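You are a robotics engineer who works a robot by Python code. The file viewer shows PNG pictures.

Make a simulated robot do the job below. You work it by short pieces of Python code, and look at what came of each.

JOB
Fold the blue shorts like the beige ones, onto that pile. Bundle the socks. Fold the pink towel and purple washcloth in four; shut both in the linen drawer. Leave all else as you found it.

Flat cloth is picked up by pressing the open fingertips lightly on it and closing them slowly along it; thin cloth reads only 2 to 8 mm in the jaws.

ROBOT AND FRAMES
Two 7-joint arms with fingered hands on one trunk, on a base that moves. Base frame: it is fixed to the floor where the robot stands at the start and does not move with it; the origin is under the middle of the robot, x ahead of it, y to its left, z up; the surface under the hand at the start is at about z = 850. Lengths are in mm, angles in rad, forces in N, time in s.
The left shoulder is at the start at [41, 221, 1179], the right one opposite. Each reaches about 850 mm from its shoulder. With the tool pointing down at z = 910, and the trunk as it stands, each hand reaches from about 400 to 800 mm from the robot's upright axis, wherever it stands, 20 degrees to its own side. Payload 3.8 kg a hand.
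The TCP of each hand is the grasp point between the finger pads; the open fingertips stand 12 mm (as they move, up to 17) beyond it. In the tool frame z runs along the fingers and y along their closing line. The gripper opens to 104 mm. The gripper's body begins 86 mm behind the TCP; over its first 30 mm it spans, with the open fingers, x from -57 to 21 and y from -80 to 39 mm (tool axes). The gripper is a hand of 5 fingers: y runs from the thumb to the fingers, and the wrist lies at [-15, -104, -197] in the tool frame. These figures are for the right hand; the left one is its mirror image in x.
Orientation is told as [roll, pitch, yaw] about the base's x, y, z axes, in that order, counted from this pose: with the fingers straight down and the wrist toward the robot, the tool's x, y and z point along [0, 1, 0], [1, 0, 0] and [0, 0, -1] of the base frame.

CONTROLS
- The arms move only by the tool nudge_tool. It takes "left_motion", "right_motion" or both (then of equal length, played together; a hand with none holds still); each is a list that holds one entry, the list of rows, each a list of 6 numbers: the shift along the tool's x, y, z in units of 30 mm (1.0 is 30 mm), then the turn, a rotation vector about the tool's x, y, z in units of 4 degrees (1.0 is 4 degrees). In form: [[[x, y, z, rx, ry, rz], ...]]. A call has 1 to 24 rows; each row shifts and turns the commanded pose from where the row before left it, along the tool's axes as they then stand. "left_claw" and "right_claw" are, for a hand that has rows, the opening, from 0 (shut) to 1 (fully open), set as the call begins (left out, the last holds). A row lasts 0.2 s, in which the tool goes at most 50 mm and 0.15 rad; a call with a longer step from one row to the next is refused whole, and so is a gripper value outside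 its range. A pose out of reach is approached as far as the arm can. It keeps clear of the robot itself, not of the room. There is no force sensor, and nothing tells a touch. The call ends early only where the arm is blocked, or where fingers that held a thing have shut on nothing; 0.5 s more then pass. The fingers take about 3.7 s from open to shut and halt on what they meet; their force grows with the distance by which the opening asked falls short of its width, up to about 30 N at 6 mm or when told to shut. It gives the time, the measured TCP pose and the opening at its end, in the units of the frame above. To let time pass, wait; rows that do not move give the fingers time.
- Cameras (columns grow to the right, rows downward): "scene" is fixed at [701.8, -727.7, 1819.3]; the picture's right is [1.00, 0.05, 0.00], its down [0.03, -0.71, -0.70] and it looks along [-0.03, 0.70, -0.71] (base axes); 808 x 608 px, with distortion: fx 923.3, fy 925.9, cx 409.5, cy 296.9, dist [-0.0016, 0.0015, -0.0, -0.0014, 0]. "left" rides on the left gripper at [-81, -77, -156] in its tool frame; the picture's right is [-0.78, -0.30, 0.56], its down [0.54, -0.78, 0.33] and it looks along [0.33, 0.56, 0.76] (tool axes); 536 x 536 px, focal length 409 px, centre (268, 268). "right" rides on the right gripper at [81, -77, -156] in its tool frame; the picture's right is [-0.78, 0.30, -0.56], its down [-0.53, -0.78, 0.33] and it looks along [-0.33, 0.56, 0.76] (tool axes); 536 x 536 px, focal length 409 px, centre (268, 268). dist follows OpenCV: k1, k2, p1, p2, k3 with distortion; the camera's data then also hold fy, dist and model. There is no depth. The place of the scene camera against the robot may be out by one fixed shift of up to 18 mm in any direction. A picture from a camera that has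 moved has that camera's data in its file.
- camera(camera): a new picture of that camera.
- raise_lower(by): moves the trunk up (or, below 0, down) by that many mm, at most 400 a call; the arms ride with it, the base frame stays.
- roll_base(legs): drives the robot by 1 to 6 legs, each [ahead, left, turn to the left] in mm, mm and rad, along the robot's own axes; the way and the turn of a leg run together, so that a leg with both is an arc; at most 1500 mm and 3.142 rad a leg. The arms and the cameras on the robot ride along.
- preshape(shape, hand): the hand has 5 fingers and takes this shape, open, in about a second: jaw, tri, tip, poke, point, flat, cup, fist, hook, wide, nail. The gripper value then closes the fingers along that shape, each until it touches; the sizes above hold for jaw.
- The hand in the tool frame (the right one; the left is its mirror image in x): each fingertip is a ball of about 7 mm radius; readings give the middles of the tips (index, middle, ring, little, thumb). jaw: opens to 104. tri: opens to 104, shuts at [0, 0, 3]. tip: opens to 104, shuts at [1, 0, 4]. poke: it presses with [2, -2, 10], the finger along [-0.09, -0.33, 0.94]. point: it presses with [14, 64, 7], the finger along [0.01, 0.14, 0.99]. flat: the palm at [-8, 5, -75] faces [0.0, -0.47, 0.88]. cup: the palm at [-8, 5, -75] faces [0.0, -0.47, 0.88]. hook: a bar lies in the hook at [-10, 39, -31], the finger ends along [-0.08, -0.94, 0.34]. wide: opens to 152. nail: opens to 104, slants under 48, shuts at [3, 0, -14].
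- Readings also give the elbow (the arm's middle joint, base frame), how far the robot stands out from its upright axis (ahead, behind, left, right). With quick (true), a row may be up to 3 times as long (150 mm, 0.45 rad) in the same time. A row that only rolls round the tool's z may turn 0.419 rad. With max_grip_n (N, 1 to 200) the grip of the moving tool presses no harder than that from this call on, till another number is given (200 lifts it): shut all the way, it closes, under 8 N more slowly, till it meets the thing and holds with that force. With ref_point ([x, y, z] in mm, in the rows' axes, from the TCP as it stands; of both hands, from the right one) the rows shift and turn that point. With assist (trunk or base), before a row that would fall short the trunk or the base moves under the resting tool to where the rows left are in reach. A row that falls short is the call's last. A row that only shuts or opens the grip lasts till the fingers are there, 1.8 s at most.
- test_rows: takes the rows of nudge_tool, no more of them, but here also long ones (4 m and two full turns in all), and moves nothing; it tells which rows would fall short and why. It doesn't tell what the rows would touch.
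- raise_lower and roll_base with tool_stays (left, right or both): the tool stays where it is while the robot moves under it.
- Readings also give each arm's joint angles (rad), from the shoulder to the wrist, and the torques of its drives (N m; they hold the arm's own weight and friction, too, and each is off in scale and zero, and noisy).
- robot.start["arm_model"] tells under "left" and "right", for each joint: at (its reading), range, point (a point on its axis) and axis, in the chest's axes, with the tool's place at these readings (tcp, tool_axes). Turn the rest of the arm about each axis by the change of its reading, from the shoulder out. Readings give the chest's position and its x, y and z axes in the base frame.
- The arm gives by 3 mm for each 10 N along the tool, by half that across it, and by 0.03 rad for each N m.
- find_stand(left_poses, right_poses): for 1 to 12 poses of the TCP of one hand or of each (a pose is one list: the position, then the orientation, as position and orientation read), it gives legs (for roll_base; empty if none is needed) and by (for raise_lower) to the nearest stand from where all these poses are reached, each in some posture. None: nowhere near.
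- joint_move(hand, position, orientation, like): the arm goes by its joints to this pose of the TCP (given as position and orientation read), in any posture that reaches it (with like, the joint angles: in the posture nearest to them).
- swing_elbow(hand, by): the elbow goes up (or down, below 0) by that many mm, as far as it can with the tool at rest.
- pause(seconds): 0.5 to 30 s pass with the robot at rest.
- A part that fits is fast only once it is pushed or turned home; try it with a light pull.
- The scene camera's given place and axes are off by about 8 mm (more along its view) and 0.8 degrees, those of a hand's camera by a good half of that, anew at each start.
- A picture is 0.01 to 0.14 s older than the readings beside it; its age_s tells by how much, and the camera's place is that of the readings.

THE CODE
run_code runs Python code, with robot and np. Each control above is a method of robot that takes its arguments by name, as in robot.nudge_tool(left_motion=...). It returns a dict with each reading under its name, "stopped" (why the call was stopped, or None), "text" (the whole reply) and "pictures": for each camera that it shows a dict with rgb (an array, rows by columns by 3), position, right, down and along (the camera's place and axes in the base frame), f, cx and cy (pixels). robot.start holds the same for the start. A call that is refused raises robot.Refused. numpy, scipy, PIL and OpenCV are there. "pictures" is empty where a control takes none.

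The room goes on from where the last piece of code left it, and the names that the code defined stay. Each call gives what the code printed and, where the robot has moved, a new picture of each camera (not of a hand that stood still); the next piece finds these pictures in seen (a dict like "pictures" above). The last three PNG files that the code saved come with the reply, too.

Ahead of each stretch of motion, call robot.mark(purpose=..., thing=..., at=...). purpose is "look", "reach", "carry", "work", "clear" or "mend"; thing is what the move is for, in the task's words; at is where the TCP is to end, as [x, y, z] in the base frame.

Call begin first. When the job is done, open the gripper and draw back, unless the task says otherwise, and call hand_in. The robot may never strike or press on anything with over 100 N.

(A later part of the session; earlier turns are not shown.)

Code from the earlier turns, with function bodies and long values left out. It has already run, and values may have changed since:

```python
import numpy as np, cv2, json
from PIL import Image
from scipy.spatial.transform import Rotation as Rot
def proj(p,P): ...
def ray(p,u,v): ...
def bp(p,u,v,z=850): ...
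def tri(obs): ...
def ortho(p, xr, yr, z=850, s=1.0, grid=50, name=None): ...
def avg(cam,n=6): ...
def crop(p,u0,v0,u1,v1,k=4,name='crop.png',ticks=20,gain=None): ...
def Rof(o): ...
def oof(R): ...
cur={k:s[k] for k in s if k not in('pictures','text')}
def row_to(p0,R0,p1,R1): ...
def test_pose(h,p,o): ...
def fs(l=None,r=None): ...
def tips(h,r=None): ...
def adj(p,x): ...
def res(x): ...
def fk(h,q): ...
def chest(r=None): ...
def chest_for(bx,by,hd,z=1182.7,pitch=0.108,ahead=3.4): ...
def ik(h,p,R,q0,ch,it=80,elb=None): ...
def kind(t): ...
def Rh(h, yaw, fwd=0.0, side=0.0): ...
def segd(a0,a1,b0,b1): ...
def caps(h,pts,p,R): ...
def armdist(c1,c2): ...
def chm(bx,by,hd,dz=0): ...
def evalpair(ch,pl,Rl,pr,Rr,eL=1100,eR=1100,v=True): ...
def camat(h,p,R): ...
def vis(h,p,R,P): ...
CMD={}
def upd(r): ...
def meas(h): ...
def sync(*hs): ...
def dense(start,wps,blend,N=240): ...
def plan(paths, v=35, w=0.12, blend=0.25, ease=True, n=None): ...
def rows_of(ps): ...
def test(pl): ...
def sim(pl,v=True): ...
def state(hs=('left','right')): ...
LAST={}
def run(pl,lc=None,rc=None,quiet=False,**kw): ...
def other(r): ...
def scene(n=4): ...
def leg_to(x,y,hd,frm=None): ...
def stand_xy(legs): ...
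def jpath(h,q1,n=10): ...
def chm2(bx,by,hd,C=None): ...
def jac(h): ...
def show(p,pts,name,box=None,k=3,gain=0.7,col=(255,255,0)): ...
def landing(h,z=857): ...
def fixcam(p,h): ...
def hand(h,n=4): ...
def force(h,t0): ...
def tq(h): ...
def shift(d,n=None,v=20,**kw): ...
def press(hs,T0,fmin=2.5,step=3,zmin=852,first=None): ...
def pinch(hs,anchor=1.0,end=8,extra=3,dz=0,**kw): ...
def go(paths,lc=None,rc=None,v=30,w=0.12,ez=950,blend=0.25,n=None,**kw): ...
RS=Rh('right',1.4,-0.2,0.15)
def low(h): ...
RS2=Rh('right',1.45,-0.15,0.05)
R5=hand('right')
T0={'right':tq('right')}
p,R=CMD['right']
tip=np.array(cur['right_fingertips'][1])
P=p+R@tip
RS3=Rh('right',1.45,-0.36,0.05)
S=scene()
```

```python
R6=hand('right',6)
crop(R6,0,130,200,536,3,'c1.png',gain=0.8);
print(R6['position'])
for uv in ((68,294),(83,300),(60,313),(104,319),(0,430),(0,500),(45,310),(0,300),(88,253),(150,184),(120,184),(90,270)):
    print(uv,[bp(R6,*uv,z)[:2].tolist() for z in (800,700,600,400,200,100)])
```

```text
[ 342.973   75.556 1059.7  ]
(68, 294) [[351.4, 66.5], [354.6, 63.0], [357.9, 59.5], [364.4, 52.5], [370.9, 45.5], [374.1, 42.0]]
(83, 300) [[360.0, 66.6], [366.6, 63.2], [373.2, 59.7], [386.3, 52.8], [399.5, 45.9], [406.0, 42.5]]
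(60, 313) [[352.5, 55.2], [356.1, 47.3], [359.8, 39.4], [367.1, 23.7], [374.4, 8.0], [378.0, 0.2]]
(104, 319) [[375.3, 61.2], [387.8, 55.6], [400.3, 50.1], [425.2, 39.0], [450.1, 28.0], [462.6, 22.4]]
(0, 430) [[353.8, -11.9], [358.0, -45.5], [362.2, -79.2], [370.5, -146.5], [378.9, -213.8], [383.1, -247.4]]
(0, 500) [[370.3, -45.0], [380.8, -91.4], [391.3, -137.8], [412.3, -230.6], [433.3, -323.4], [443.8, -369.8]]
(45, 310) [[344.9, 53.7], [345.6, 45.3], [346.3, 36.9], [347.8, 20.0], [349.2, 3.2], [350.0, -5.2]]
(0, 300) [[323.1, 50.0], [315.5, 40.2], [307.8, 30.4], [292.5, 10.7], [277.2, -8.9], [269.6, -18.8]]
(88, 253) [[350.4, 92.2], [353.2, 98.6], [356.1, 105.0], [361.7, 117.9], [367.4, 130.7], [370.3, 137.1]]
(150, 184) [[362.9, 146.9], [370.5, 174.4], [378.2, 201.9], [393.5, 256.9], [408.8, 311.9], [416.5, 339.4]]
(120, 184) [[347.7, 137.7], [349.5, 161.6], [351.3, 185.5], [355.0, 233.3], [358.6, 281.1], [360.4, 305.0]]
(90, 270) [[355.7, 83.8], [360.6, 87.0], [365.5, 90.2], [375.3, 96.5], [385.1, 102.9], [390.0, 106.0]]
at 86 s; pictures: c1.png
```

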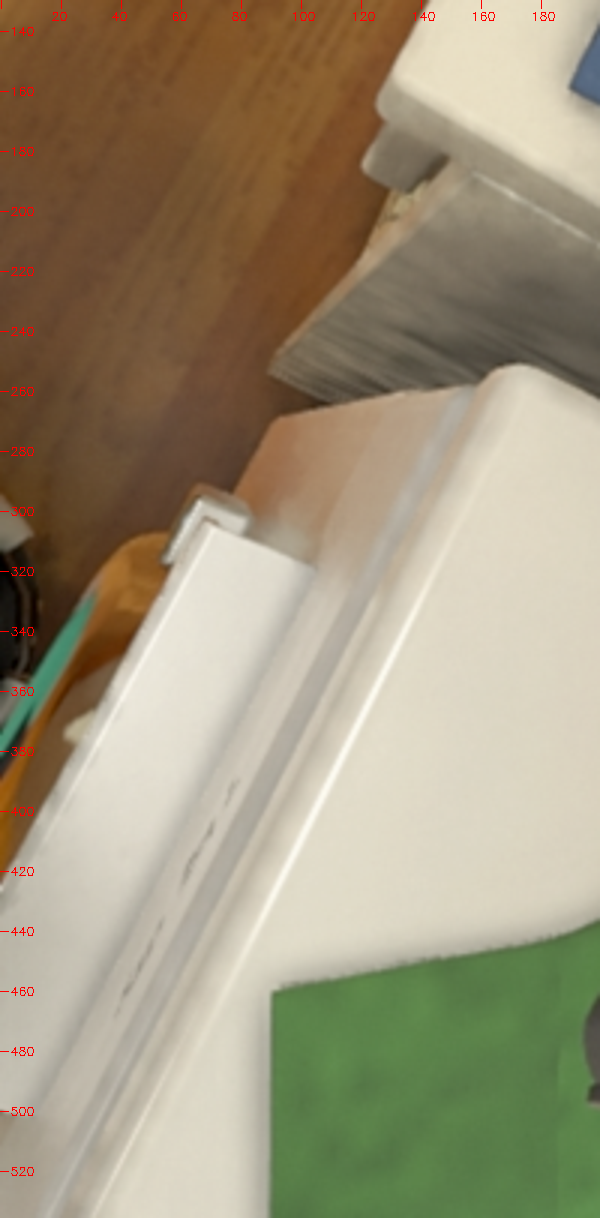

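```python
p,R=CMD['right']
robot.mark(purpose='mend',thing='blue shorts: line up the two legs',at=[415,115,888])
go({'right':[(p+[-17,29,0],R)]},v=8,ez=945)
robot.mark(purpose='reach',thing='blue shorts, at the middle of both long edges',at=[591,208,866])
p,R=CMD['right']
go({'right':[(p+[0,5,45],R),([560,190,975],Rh('right',0.5,0,-0.05))],'left':[([402,420,1030],Rh('left',0.78,0.2)),([450,420,1000],Rh('left',0.45,0.1))]},lc=90,rc=90,v=35)
S=scene();ortho(S,(300,900),(50,600),862,2,name='o_scene.png');
```

```text
right maxerr 0 min elbow z 982 end q [ 2.6   1.34 -1.64  2.3   1.85 -1.65  0.55] elbow [ 540. -199. 1001.] ext 310
6 rows: every row is in reach
right [415.6 114.1 890.1] d [-0.9 -0.9  2. ] ang 0.005 gap 101.2 q [ 2.59  1.34 -1.62  2.3   1.86 -1.66  0.55] elb [ 540. -200. 1001.]
t 87.7 base [8.6, -111.4, 1.032] chest [52.8, -43.6, 963.1] trunk [-58.0, 398.0]
right maxerr 0 min elbow z 1001 end q [ 2.67  1.21 -1.66  1.96  1.4  -1.74  1.19] elbow [ 540. -172. 1028.] ext 396
left maxerr 0 min elbow z 1057 end q [ 2.34  0.05 -1.36  0.93  1.48 -1.26  0.36] elbow [  34.  326. 1057.] ext 581
arm gap 50
12 rows: every row is in reach
right [559.6 188.9 976.7] d [-0.4 -1.1  1.7] ang 0.007 gap 89.4 q [ 2.6   1.22 -1.57  1.96  1.38 -1.77  1.18] elb [ 542. -170. 1022.]
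left [ 449.   419.3 1000.2] d [-1.  -0.7  0.2] ang 0.004 gap 91.3 q [ 2.34  0.05 -1.35  0.95  1.46 -1.26  0.37] elb [  32.  328. 1055.]
t 90.7 base [8.6, -111.4, 1.032] chest [52.8, -43.6, 963.2] trunk [-58.0, 398.0]
at 91 s; pictures: scene, right, left, o_scene.png
```

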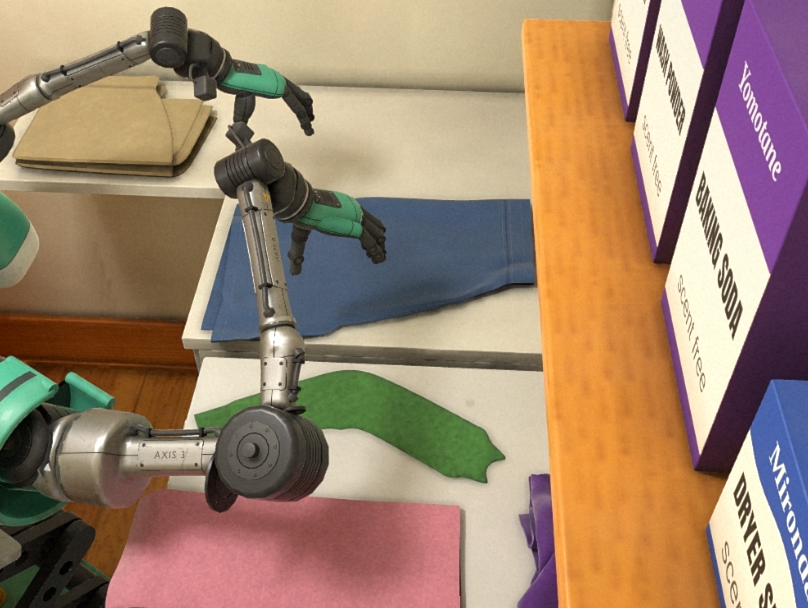

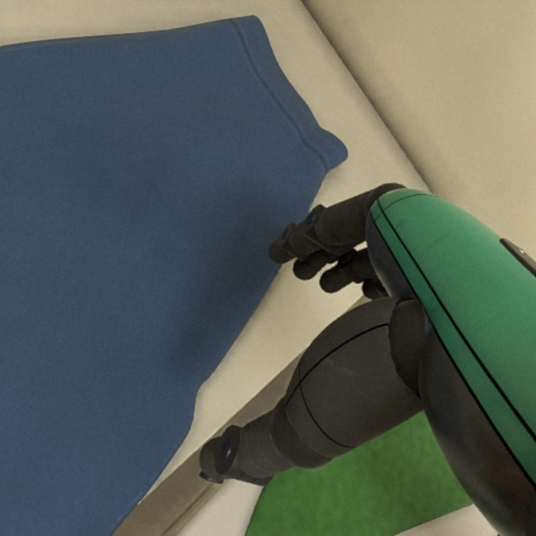

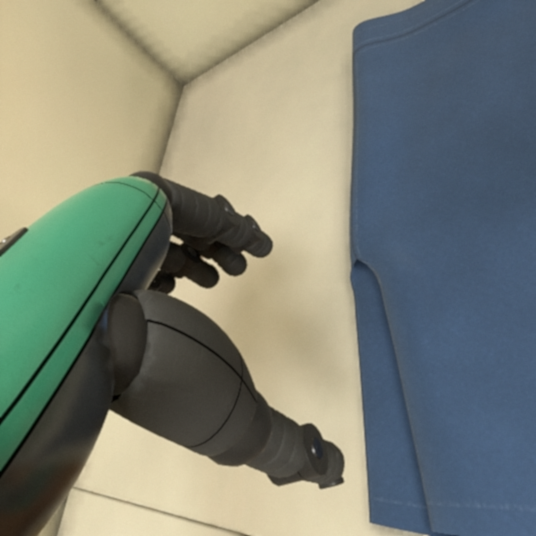

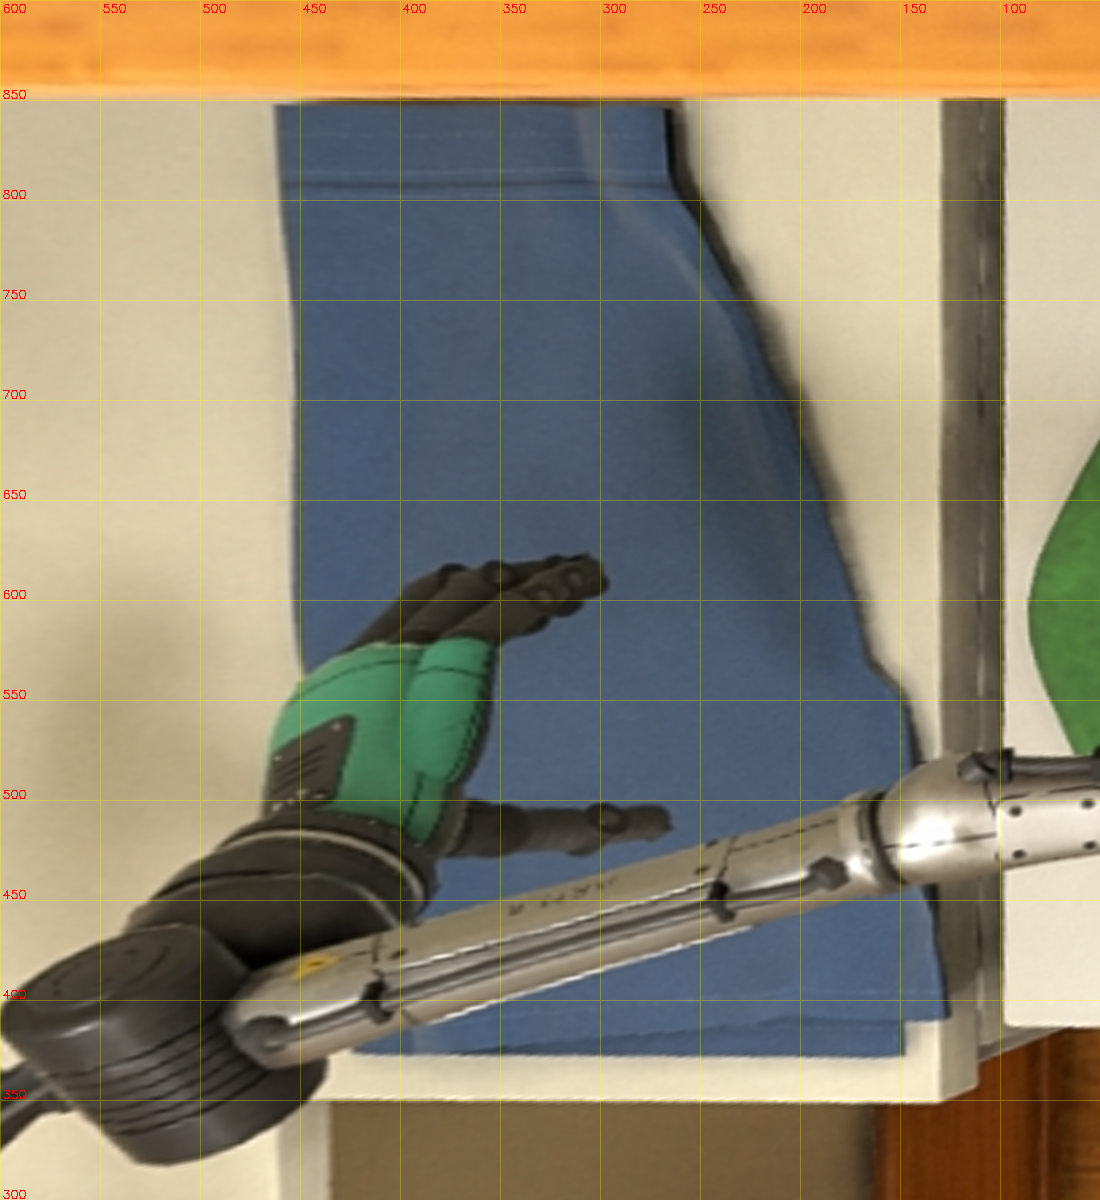

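```python
other(robot.raise_lower(by=200,tool_stays='both'))
cp,cR=chest();bx,by,hd=cur['robot x, y, heading'];Rz=Rot.from_euler('z',hd).as_matrix()
CH0=(Rz.T@(cp-[bx,by,0]),Rz.T@cR);print(CH0)
if not LAST['r']['stopped']:
    other(robot.roll_base(legs=[leg_to(20,40,0.45)],tool_stays='both'))
```

```text
left [448.3 418.9 999.1] d [0. 0. 0.] ang 0.000 gap 91.3 q [ 1.7  -0.04 -1.59  0.72  1.44 -0.84  0.24] elb [  23.  259. 1185.]
right [559.6 189.2 975.4] d [0. 0. 0.] ang 0.000 gap 89.4 q [ 2.05  1.15 -2.03  1.91  1.04 -1.21  1.44] elb [ 510. -208. 1221.]
t 94.3 base [8.6, -111.4, 1.032] chest [9.4, -116.7, 1184.9] trunk [-258.0, 198.0]
(array([  -4.139,   -3.406, 1184.9  ]), array([[ 0.994, -0.002,  0.106],
       [ 0.002,  1.   ,  0.   ],
       [-0.106,  0.   ,  0.994]]))
left [ 449.3  421.7 1000.1] d [0. 0. 0.] ang 0.000 gap 91.3 q [ 1.83  0.94 -1.74  1.97  0.94 -1.15  1.21] elb [  39.  533. 1210.]
right [560.7 191.8 976.5] d [0. 0. 0.] ang 0.000 gap 89.4 q [ 1.94  0.73 -1.92  1.84  1.12 -1.04  1.27] elb [ 437. -200. 1237.]
t 99.7 base [19.4, 37.8, 0.455] chest [21.0, 35.4, 1188.9] trunk [-261.0, 196.0]
at 100 s; pictures: scene
```

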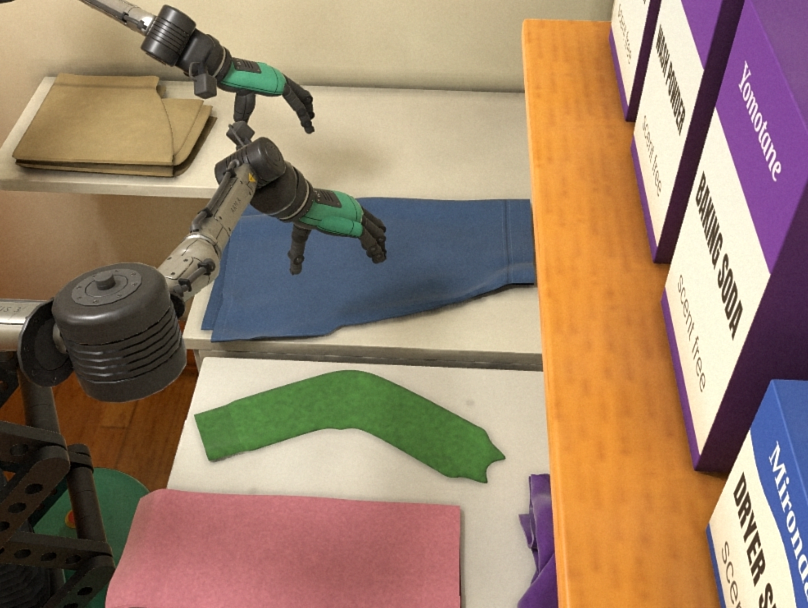

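```python
RL=Rh('left',-0.15,0,-0.08);RR=Rh('right',0.15,0,-0.08)
go({'left':[([585,418,935],RL),([594,414,888],RL)],'right':[([590,205,930],RR),([594,209,888],RR)]},v=30)
L5=hand('left');R5=hand('right')
def draw(o,P,xr,yr,s,col=(255,255,0)):
    for p in P: cv2.circle(o,(int((yr[1]-p[1])*s),int((xr[1]-p[0])*s)),int(7*s),col,1)
    return o
def osave(p,xr,yr,z,s,name,P=()):
    Image.fromarray(draw(ortho(p,xr,yr,z,s),P,xr,yr,s)).save(name)
osave(L5,(450,900),(250,600),860,2,'c1.png',tips('left'));osave(R5,(450,900),(50,400),860,2,'c2.png',tips('right'))
S=scene();show(S,np.vstack([tips('left'),tips('right')]),'c3.png',(240,120,480,340),4)
```

```text
left maxerr 0 min elbow z 1141 end q [ 1.52  0.4  -1.63  0.9   1.7  -0.76 -0.15] elbow [ 171.  450. 1141.] ext 584
right maxerr 0 min elbow z 1197 end q [ 1.76  0.53 -1.98  1.62  0.93 -1.09  1.68] elbow [ 447. -142. 1197.] ext 472
arm gap 37
9 rows: every row is in reach
left [593.7 413.9 888.2] d [-0.3 -0.1  0.2] ang 0.003 gap 91.3 q [ 1.51  0.4  -1.61  0.91  1.68 -0.77 -0.14] elb [ 170.  451. 1140.]
right [594.  208.7 887.6] d [ 0.  -0.3 -0.4] ang 0.006 gap 89.4 q [ 1.76  0.54 -1.97  1.62  0.93 -1.1   1.67] elb [ 447. -143. 1197.]
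t 101.8 base [19.4, 37.8, 0.455] chest [21.1, 35.5, 1189.2] trunk [-261.0, 196.0]
at 102 s; pictures: scene, right, left, c1.png, c2.png, c3.png
```

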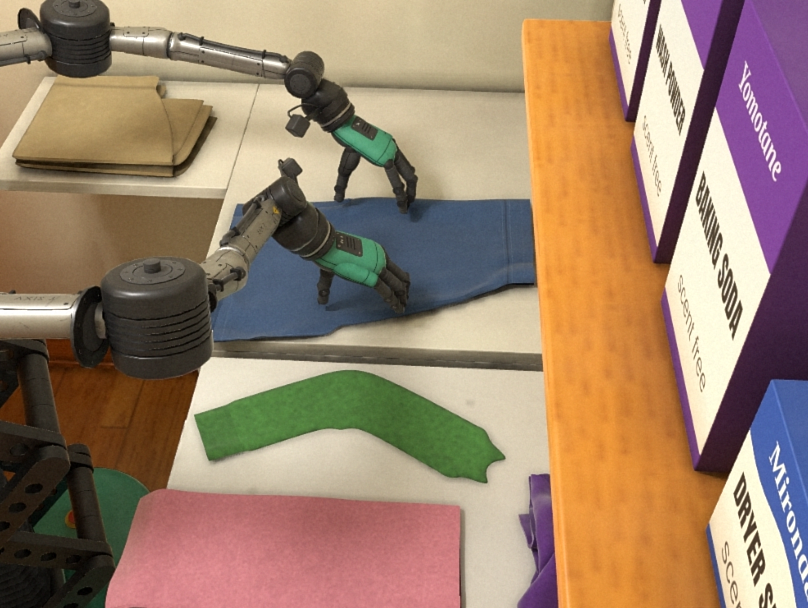

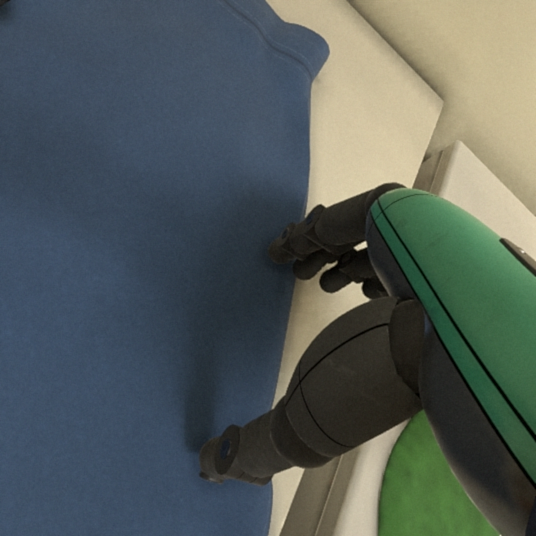

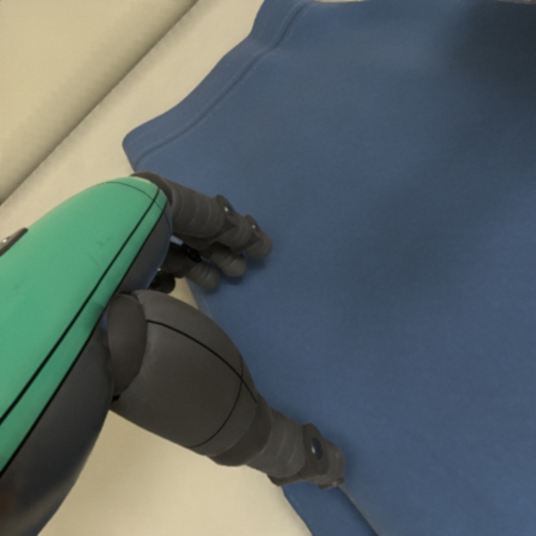

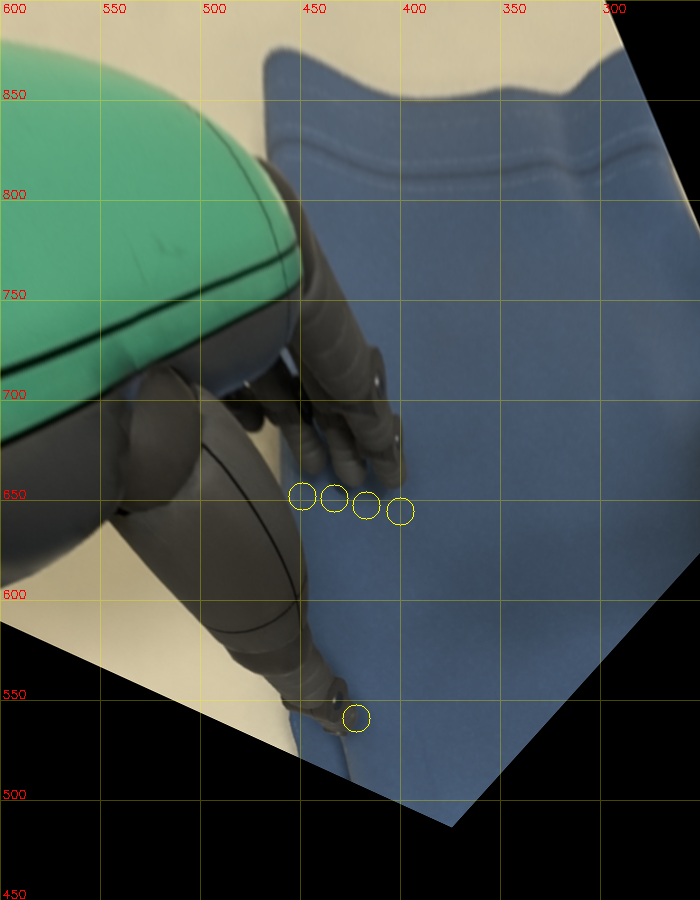

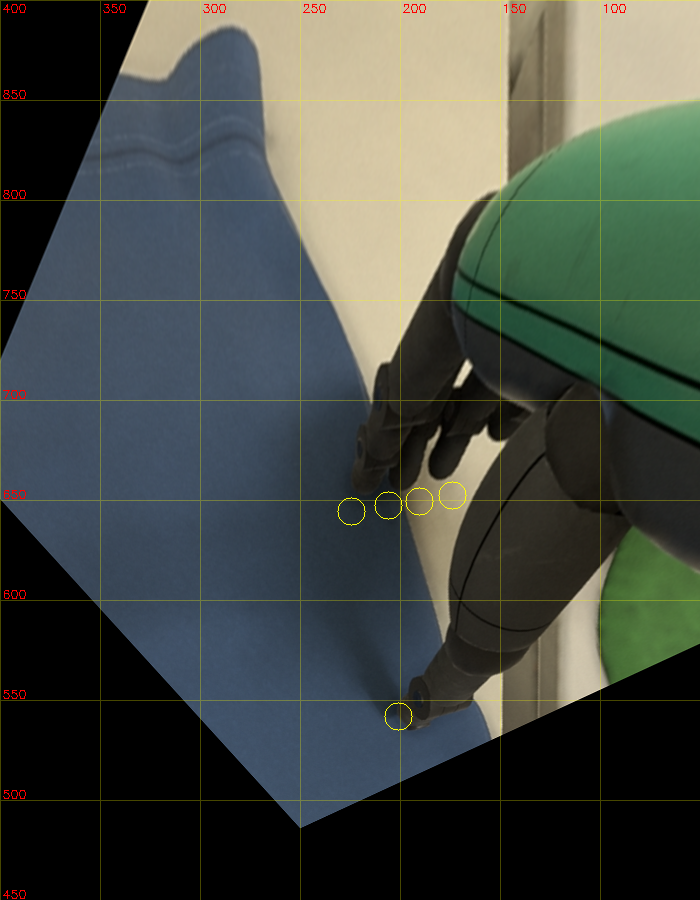

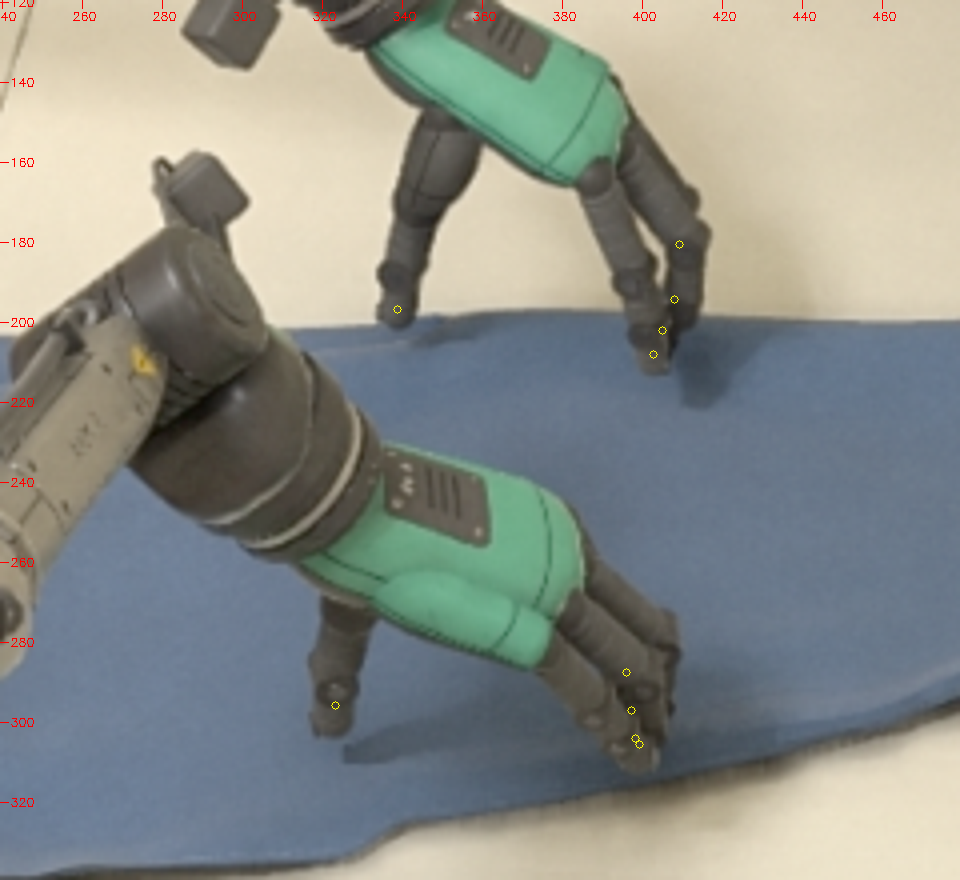

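```python
run(plan({'left':[([594,411,871],RL)],'right':[([594,220,872],RR)]},v=12))
T0={h:tq(h) for h in('left','right')}
press(['left','right'],T0,fmin=3.5,first=5,zmin=854)
print(low('left'),low('right'))
pinch(['left','right'],anchor=0)
for h in T0: print(h,force(h,T0[h]).round(1),cur[h+'_fingertips'])
```

```text
left [593.9 411.8 871.4] d [-0.1  0.8  0.4] ang 0.004 gap 91.3 q [ 1.48  0.39 -1.6   0.89  1.67 -0.74 -0.15] elb [ 172.  447. 1131.]
right [594.1 219.8 872.4] d [ 0.1 -0.2  0.4] ang 0.004 gap 89.4 q [ 1.72  0.49 -1.97  1.56  0.91 -1.08  1.69] elb [ 447. -130. 1187.]
t 102.7 base [19.4, 37.8, 0.455] chest [20.8, 35.5, 1189.3] trunk [-261.0, 196.0]
left z 866.0 F [ 1.5 -0.7 -1.1] dz 0.3 [3.7 4.1 3.2]
right z 867.0 F [-0.2 -0.6  4.4] dz 3.0 [4.  3.2 3.9]
left z 863.0 F [ 1.  -0.2 -0.5] dz 0.8 [3.7 4.1 3.2]
left z 860.0 F [ 1.4 -0.4  2.2] dz 2.1 [3.7 4.1 3.4]
left z 857.0 F [-0.1  0.2  6.6] dz 4.4 [3.7 4.1 3.4]
850.004043369368 859.0166695389657
left [594.1 410.2 861.7] d [ 0.1 -0.8  4.7] ang 0.007 gap 0.0 q [ 1.46  0.37 -1.6   0.86  1.66 -0.73 -0.17] elb [ 174.  443. 1125.]
right [593.5 220.1 870.6] d [-0.5  0.1  3.6] ang 0.009 gap 5.8 q [ 1.71  0.49 -1.97  1.56  0.9  -1.08  1.69] elb [ 447. -129. 1185.]
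t 114.5 base [19.4, 37.8, 0.455] chest [19.4, 34.6, 1189.1] trunk [-261.0, 196.0]
left [-0.4 -1.2  6.5] [[-6.2, 3.2, 4.2], [9.8, 3.4, 1.8], [27.3, 0.2, 0.1], [42.6, 1.8, -12.0], [0.4, -15.9, 3.6]]
right [-0.1 -0.5  5.8] [[1.9, 14.8, 5.3], [-11.0, 9.1, 3.6], [-26.8, 3.7, 0.2], [-43.1, 6.9, -12.3], [5.5, 0.3, -1.5]]
at 115 s; pictures: scene, right, left
```

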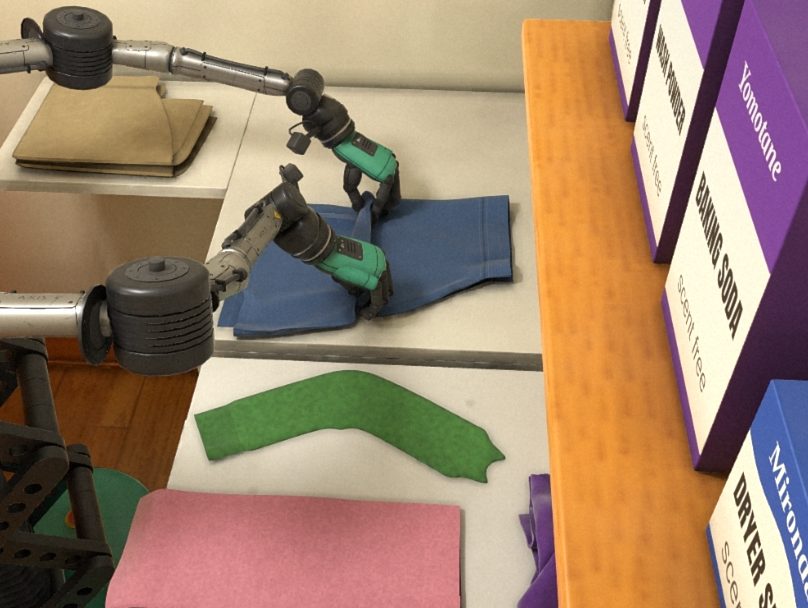

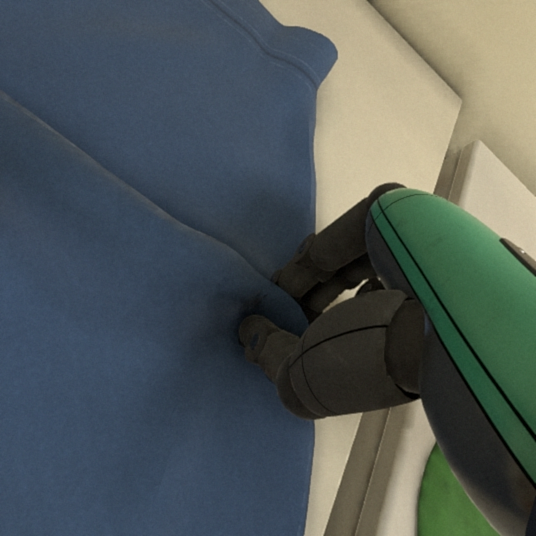

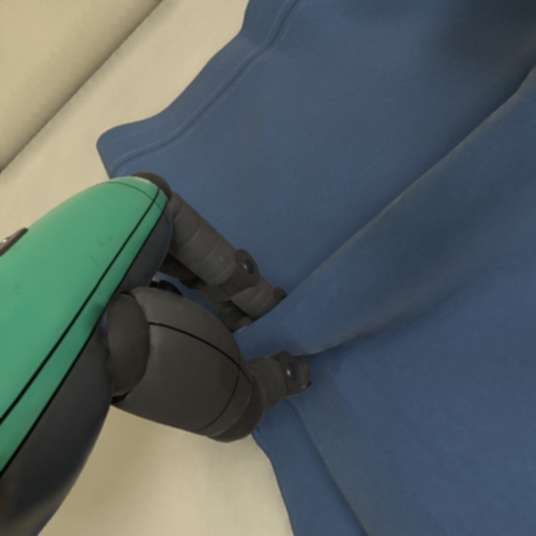

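```python
robot.mark(purpose='work',thing='blue shorts: lift at the middle so that they fold across',at=[560,410,1140])
go({'left':[([592,411,885],RL),([580,411,965],RL)],'right':[([592,220,893],RR),([580,220,973],RR)]},v=14)
for h in T0: print(h,cur[h+'_fingertips'])
S=scene();crop(S,200,100,540,370,4,'c1.png',gain=0.7);
```

```text
left maxerr 0 min elbow z 1123 end q [ 1.63  0.49 -1.59  1.07  1.66 -0.88 -0.03] elbow [ 153.  470. 1175.] ext 563
right maxerr 0 min elbow z 1183 end q [ 1.88  0.54 -1.88  1.67  1.07 -1.23  1.6 ] elbow [ 442. -147. 1232.] ext 460
arm gap 23
10 rows: every row is in reach
left [579.7 411.  965.2] d [-0.3  0.   0.2] ang 0.004 gap 0.0 q [ 1.65  0.51 -1.6   1.1   1.65 -0.88 -0.01] elb [ 151.  474. 1175.]
right [580.1 220.  972.8] d [ 0.1  0.  -0.2] ang 0.002 gap 5.2 q [ 1.91  0.55 -1.89  1.69  1.08 -1.23  1.61] elb [ 443. -146. 1234.]
t 117.5 base [19.4, 37.8, 0.455] chest [22.0, 36.0, 1186.4] trunk [-261.0, 196.0]
left [[-6.2, 3.2, 4.2], [9.6, 4.6, 1.8], [27.3, 0.2, 0.1], [42.6, 1.8, -12.0], [0.4, -15.9, 3.6]]
right [[1.9, 14.8, 5.3], [-11.2, 8.4, 4.3], [-26.8, 3.3, -0.3], [-43.1, 6.9, -12.3], [6.0, 0.9, -2.0]]
at 118 s; pictures: scene, right, left, c1.png
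```

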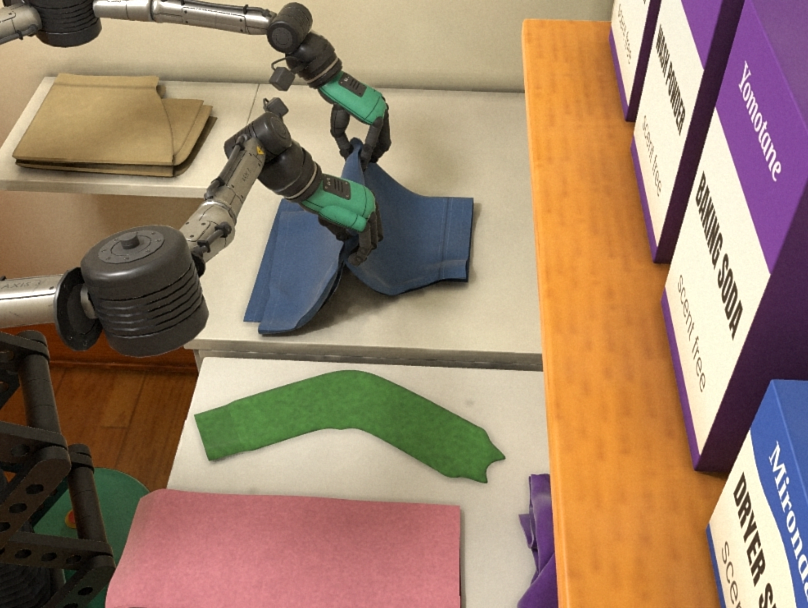

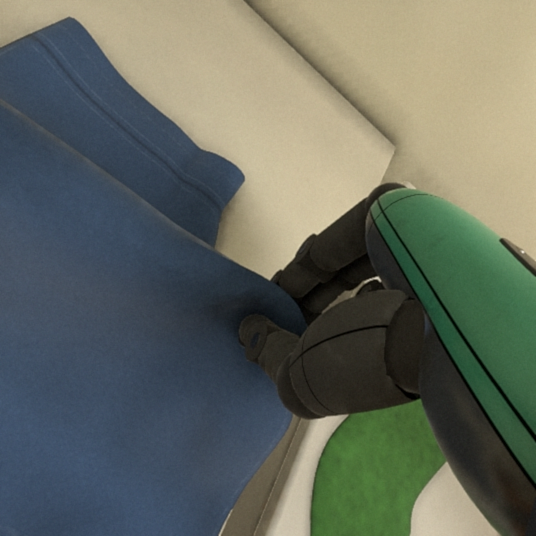

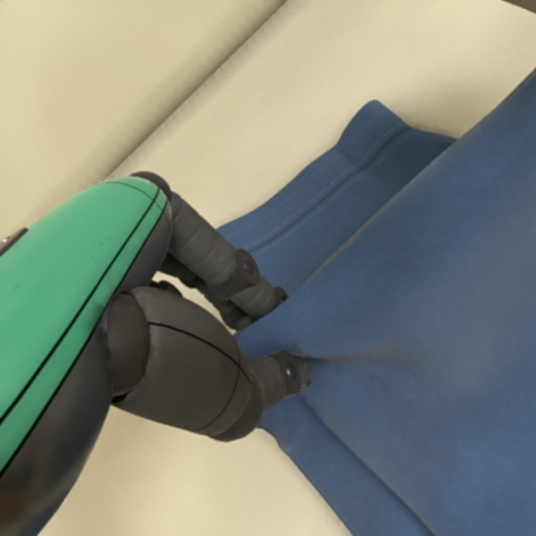

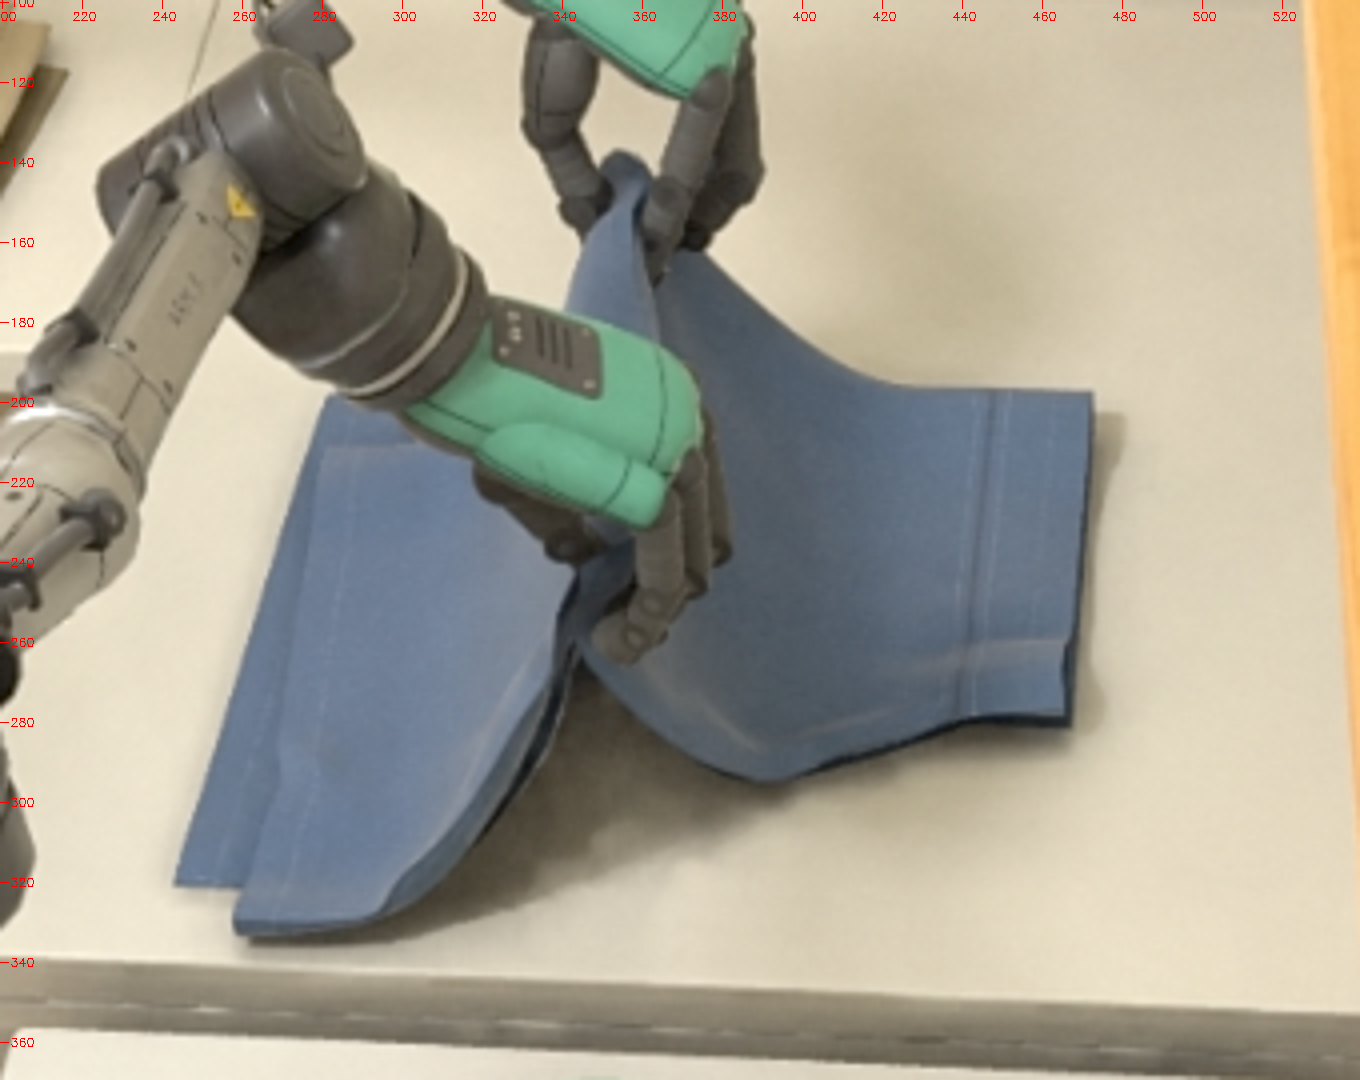

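```python
def pairpose(c,yaw,fwd,half=95.5,toe=0.15,side=-0.08,dzr=8):
    c=np.array(c,float);l=np.array([-np.sin(yaw),np.cos(yaw),0])
    Rb=Rot.from_euler('z',yaw).as_matrix()@Rot.from_euler('y',-fwd).as_matrix()
    return (c+half*l,Rb@Rh('left',-toe,0,side)),(c-half*l+[0,0,dzr],Rb@Rh('right',toe,0,side))
def pairpath(L,**kw):
    ps=[pairpose(*a,**kw) for a in L];return {'left':[p[0] for p in ps],'right':[p[1] for p in ps]}
robot.mark(purpose='carry',thing='blue shorts, onto the beige pile',at=[30,535,905])
if go(pairpath([([578,314,1070],0.08,0.08),([576,304,1130],0.3,0.2),([574,295,1150],0.6,0.3)]),v=20,w=0.08):
    S=scene();crop(S,200,20,540,370,3,'c1.png',gain=0.7)
```

```text
left maxerr 0 min elbow z 1175 end q [ 2.07  0.7  -1.68  1.8   1.05 -1.21  1.22] elbow [  91.  499. 1273.] ext 433
right maxerr 0 min elbow z 1233 end q [ 2.08  0.78 -1.71  1.66  1.3  -0.91  0.76] elbow [ 426. -217. 1268.] ext 463
arm gap 21
15 rows: every row is in reach
left [ 520.   373.9 1150.2] d [-0.1  0.1  0.2] ang 0.003 gap 0.0 q [ 2.06  0.7  -1.67  1.8   1.04 -1.21  1.22] elb [  90.  499. 1273.]
right [ 628.4  216.5 1157.9] d [ 0.5  0.3 -0.1] ang 0.006 gap 2.8 q [ 2.07  0.78 -1.71  1.66  1.3  -0.9   0.76] elb [ 425. -218. 1269.]
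t 121.1 base [19.4, 37.8, 0.455] chest [21.5, 35.6, 1188.1] trunk [-261.0, 196.0]
at 121 s; pictures: scene, right, left, c1.png
```

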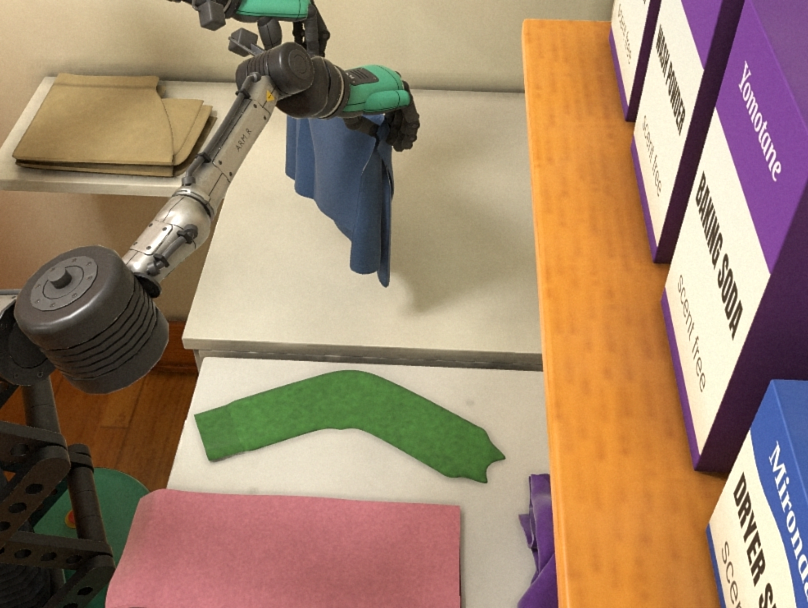

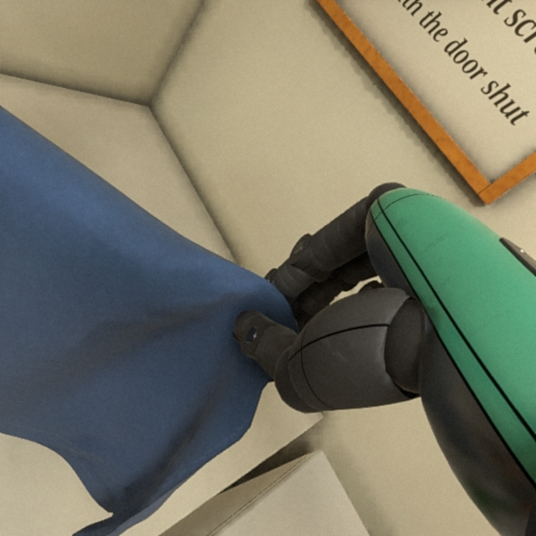

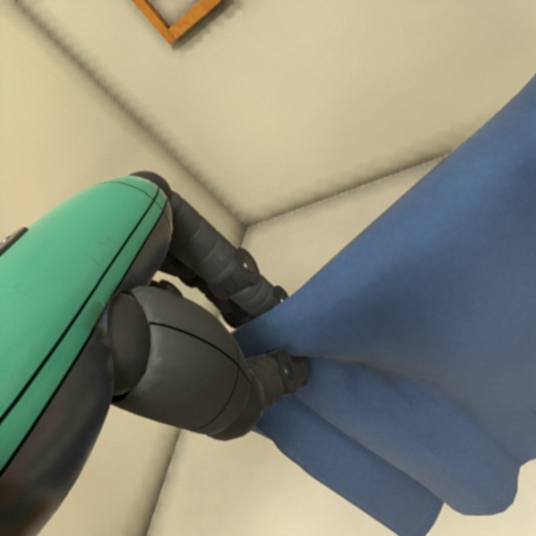

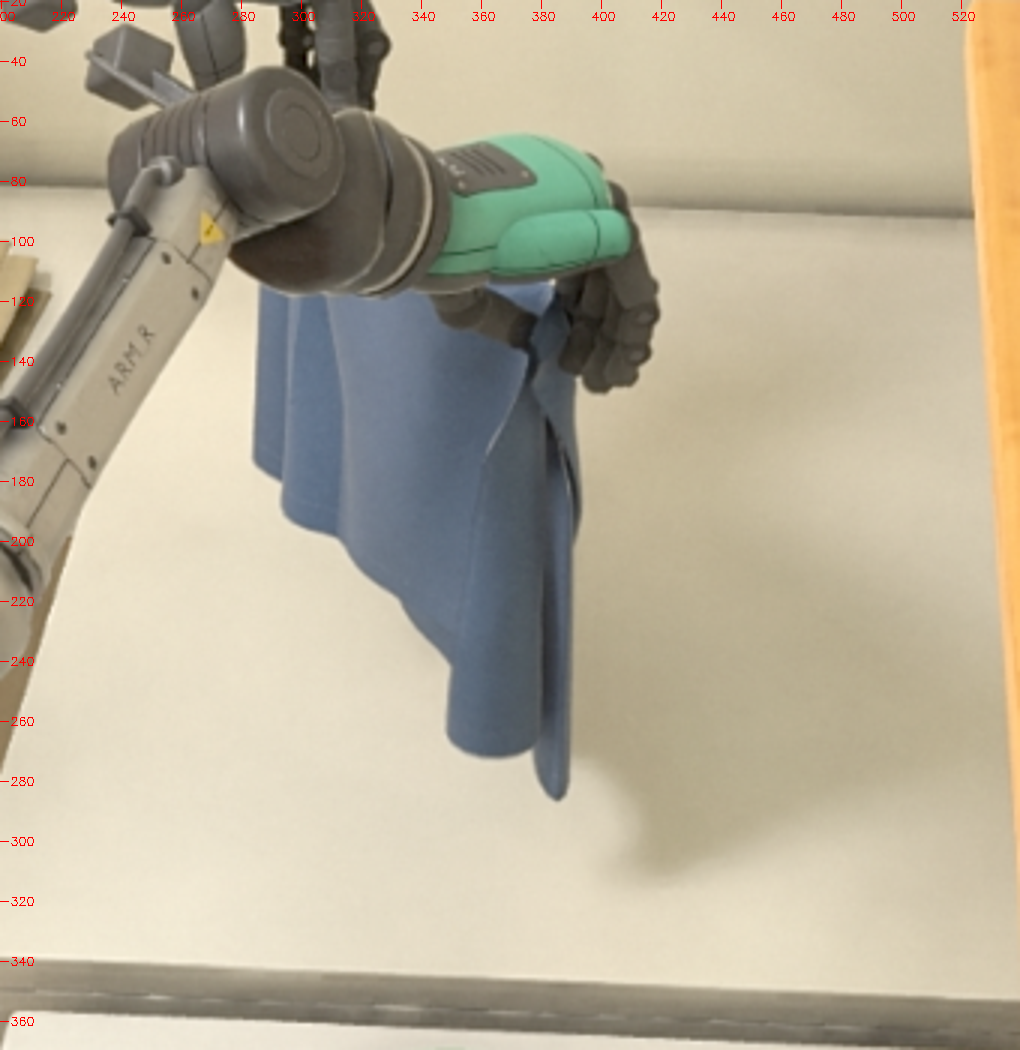

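```python
other(robot.roll_base(legs=[leg_to(19,36,1.42)]))
S=scene();crop(S,0,0,300,300,4,'c1.png',gain=0.7)
L5=hand('left');R5=hand('right')
osave(L5,(-150,400),(400,850),886,2,'c2.png',tips('left'));osave(R5,(-150,400),(400,850),886,2,'c3.png',tips('right'))
```

```text
STOPPED stopped in leg 1: the robot was blocked (the scanner: something stands in an arm's way); the commanded pose is now the measured one
left [ 314.2  560.9 1150.3] d [0. 0. 0.] ang 0.000 gap 0.0 q [ 2.06  0.7  -1.67  1.8   1.04 -1.21  1.22] elb [-126.  480. 1273.]
right [ 481.4  469.7 1157.4] d [0. 0. 0.] ang 0.000 gap 0.2 q [ 2.07  0.78 -1.71  1.66  1.3  -0.9   0.76] elb [ 496.   -9. 1269.]
t 128.9 base [21.9, 34.8, 0.916] chest [21.0, 35.5, 1188.1] trunk [-260.0, 197.0]
at 129 s; pictures: scene, right, left, c1.png, c2.png, c3.png
```

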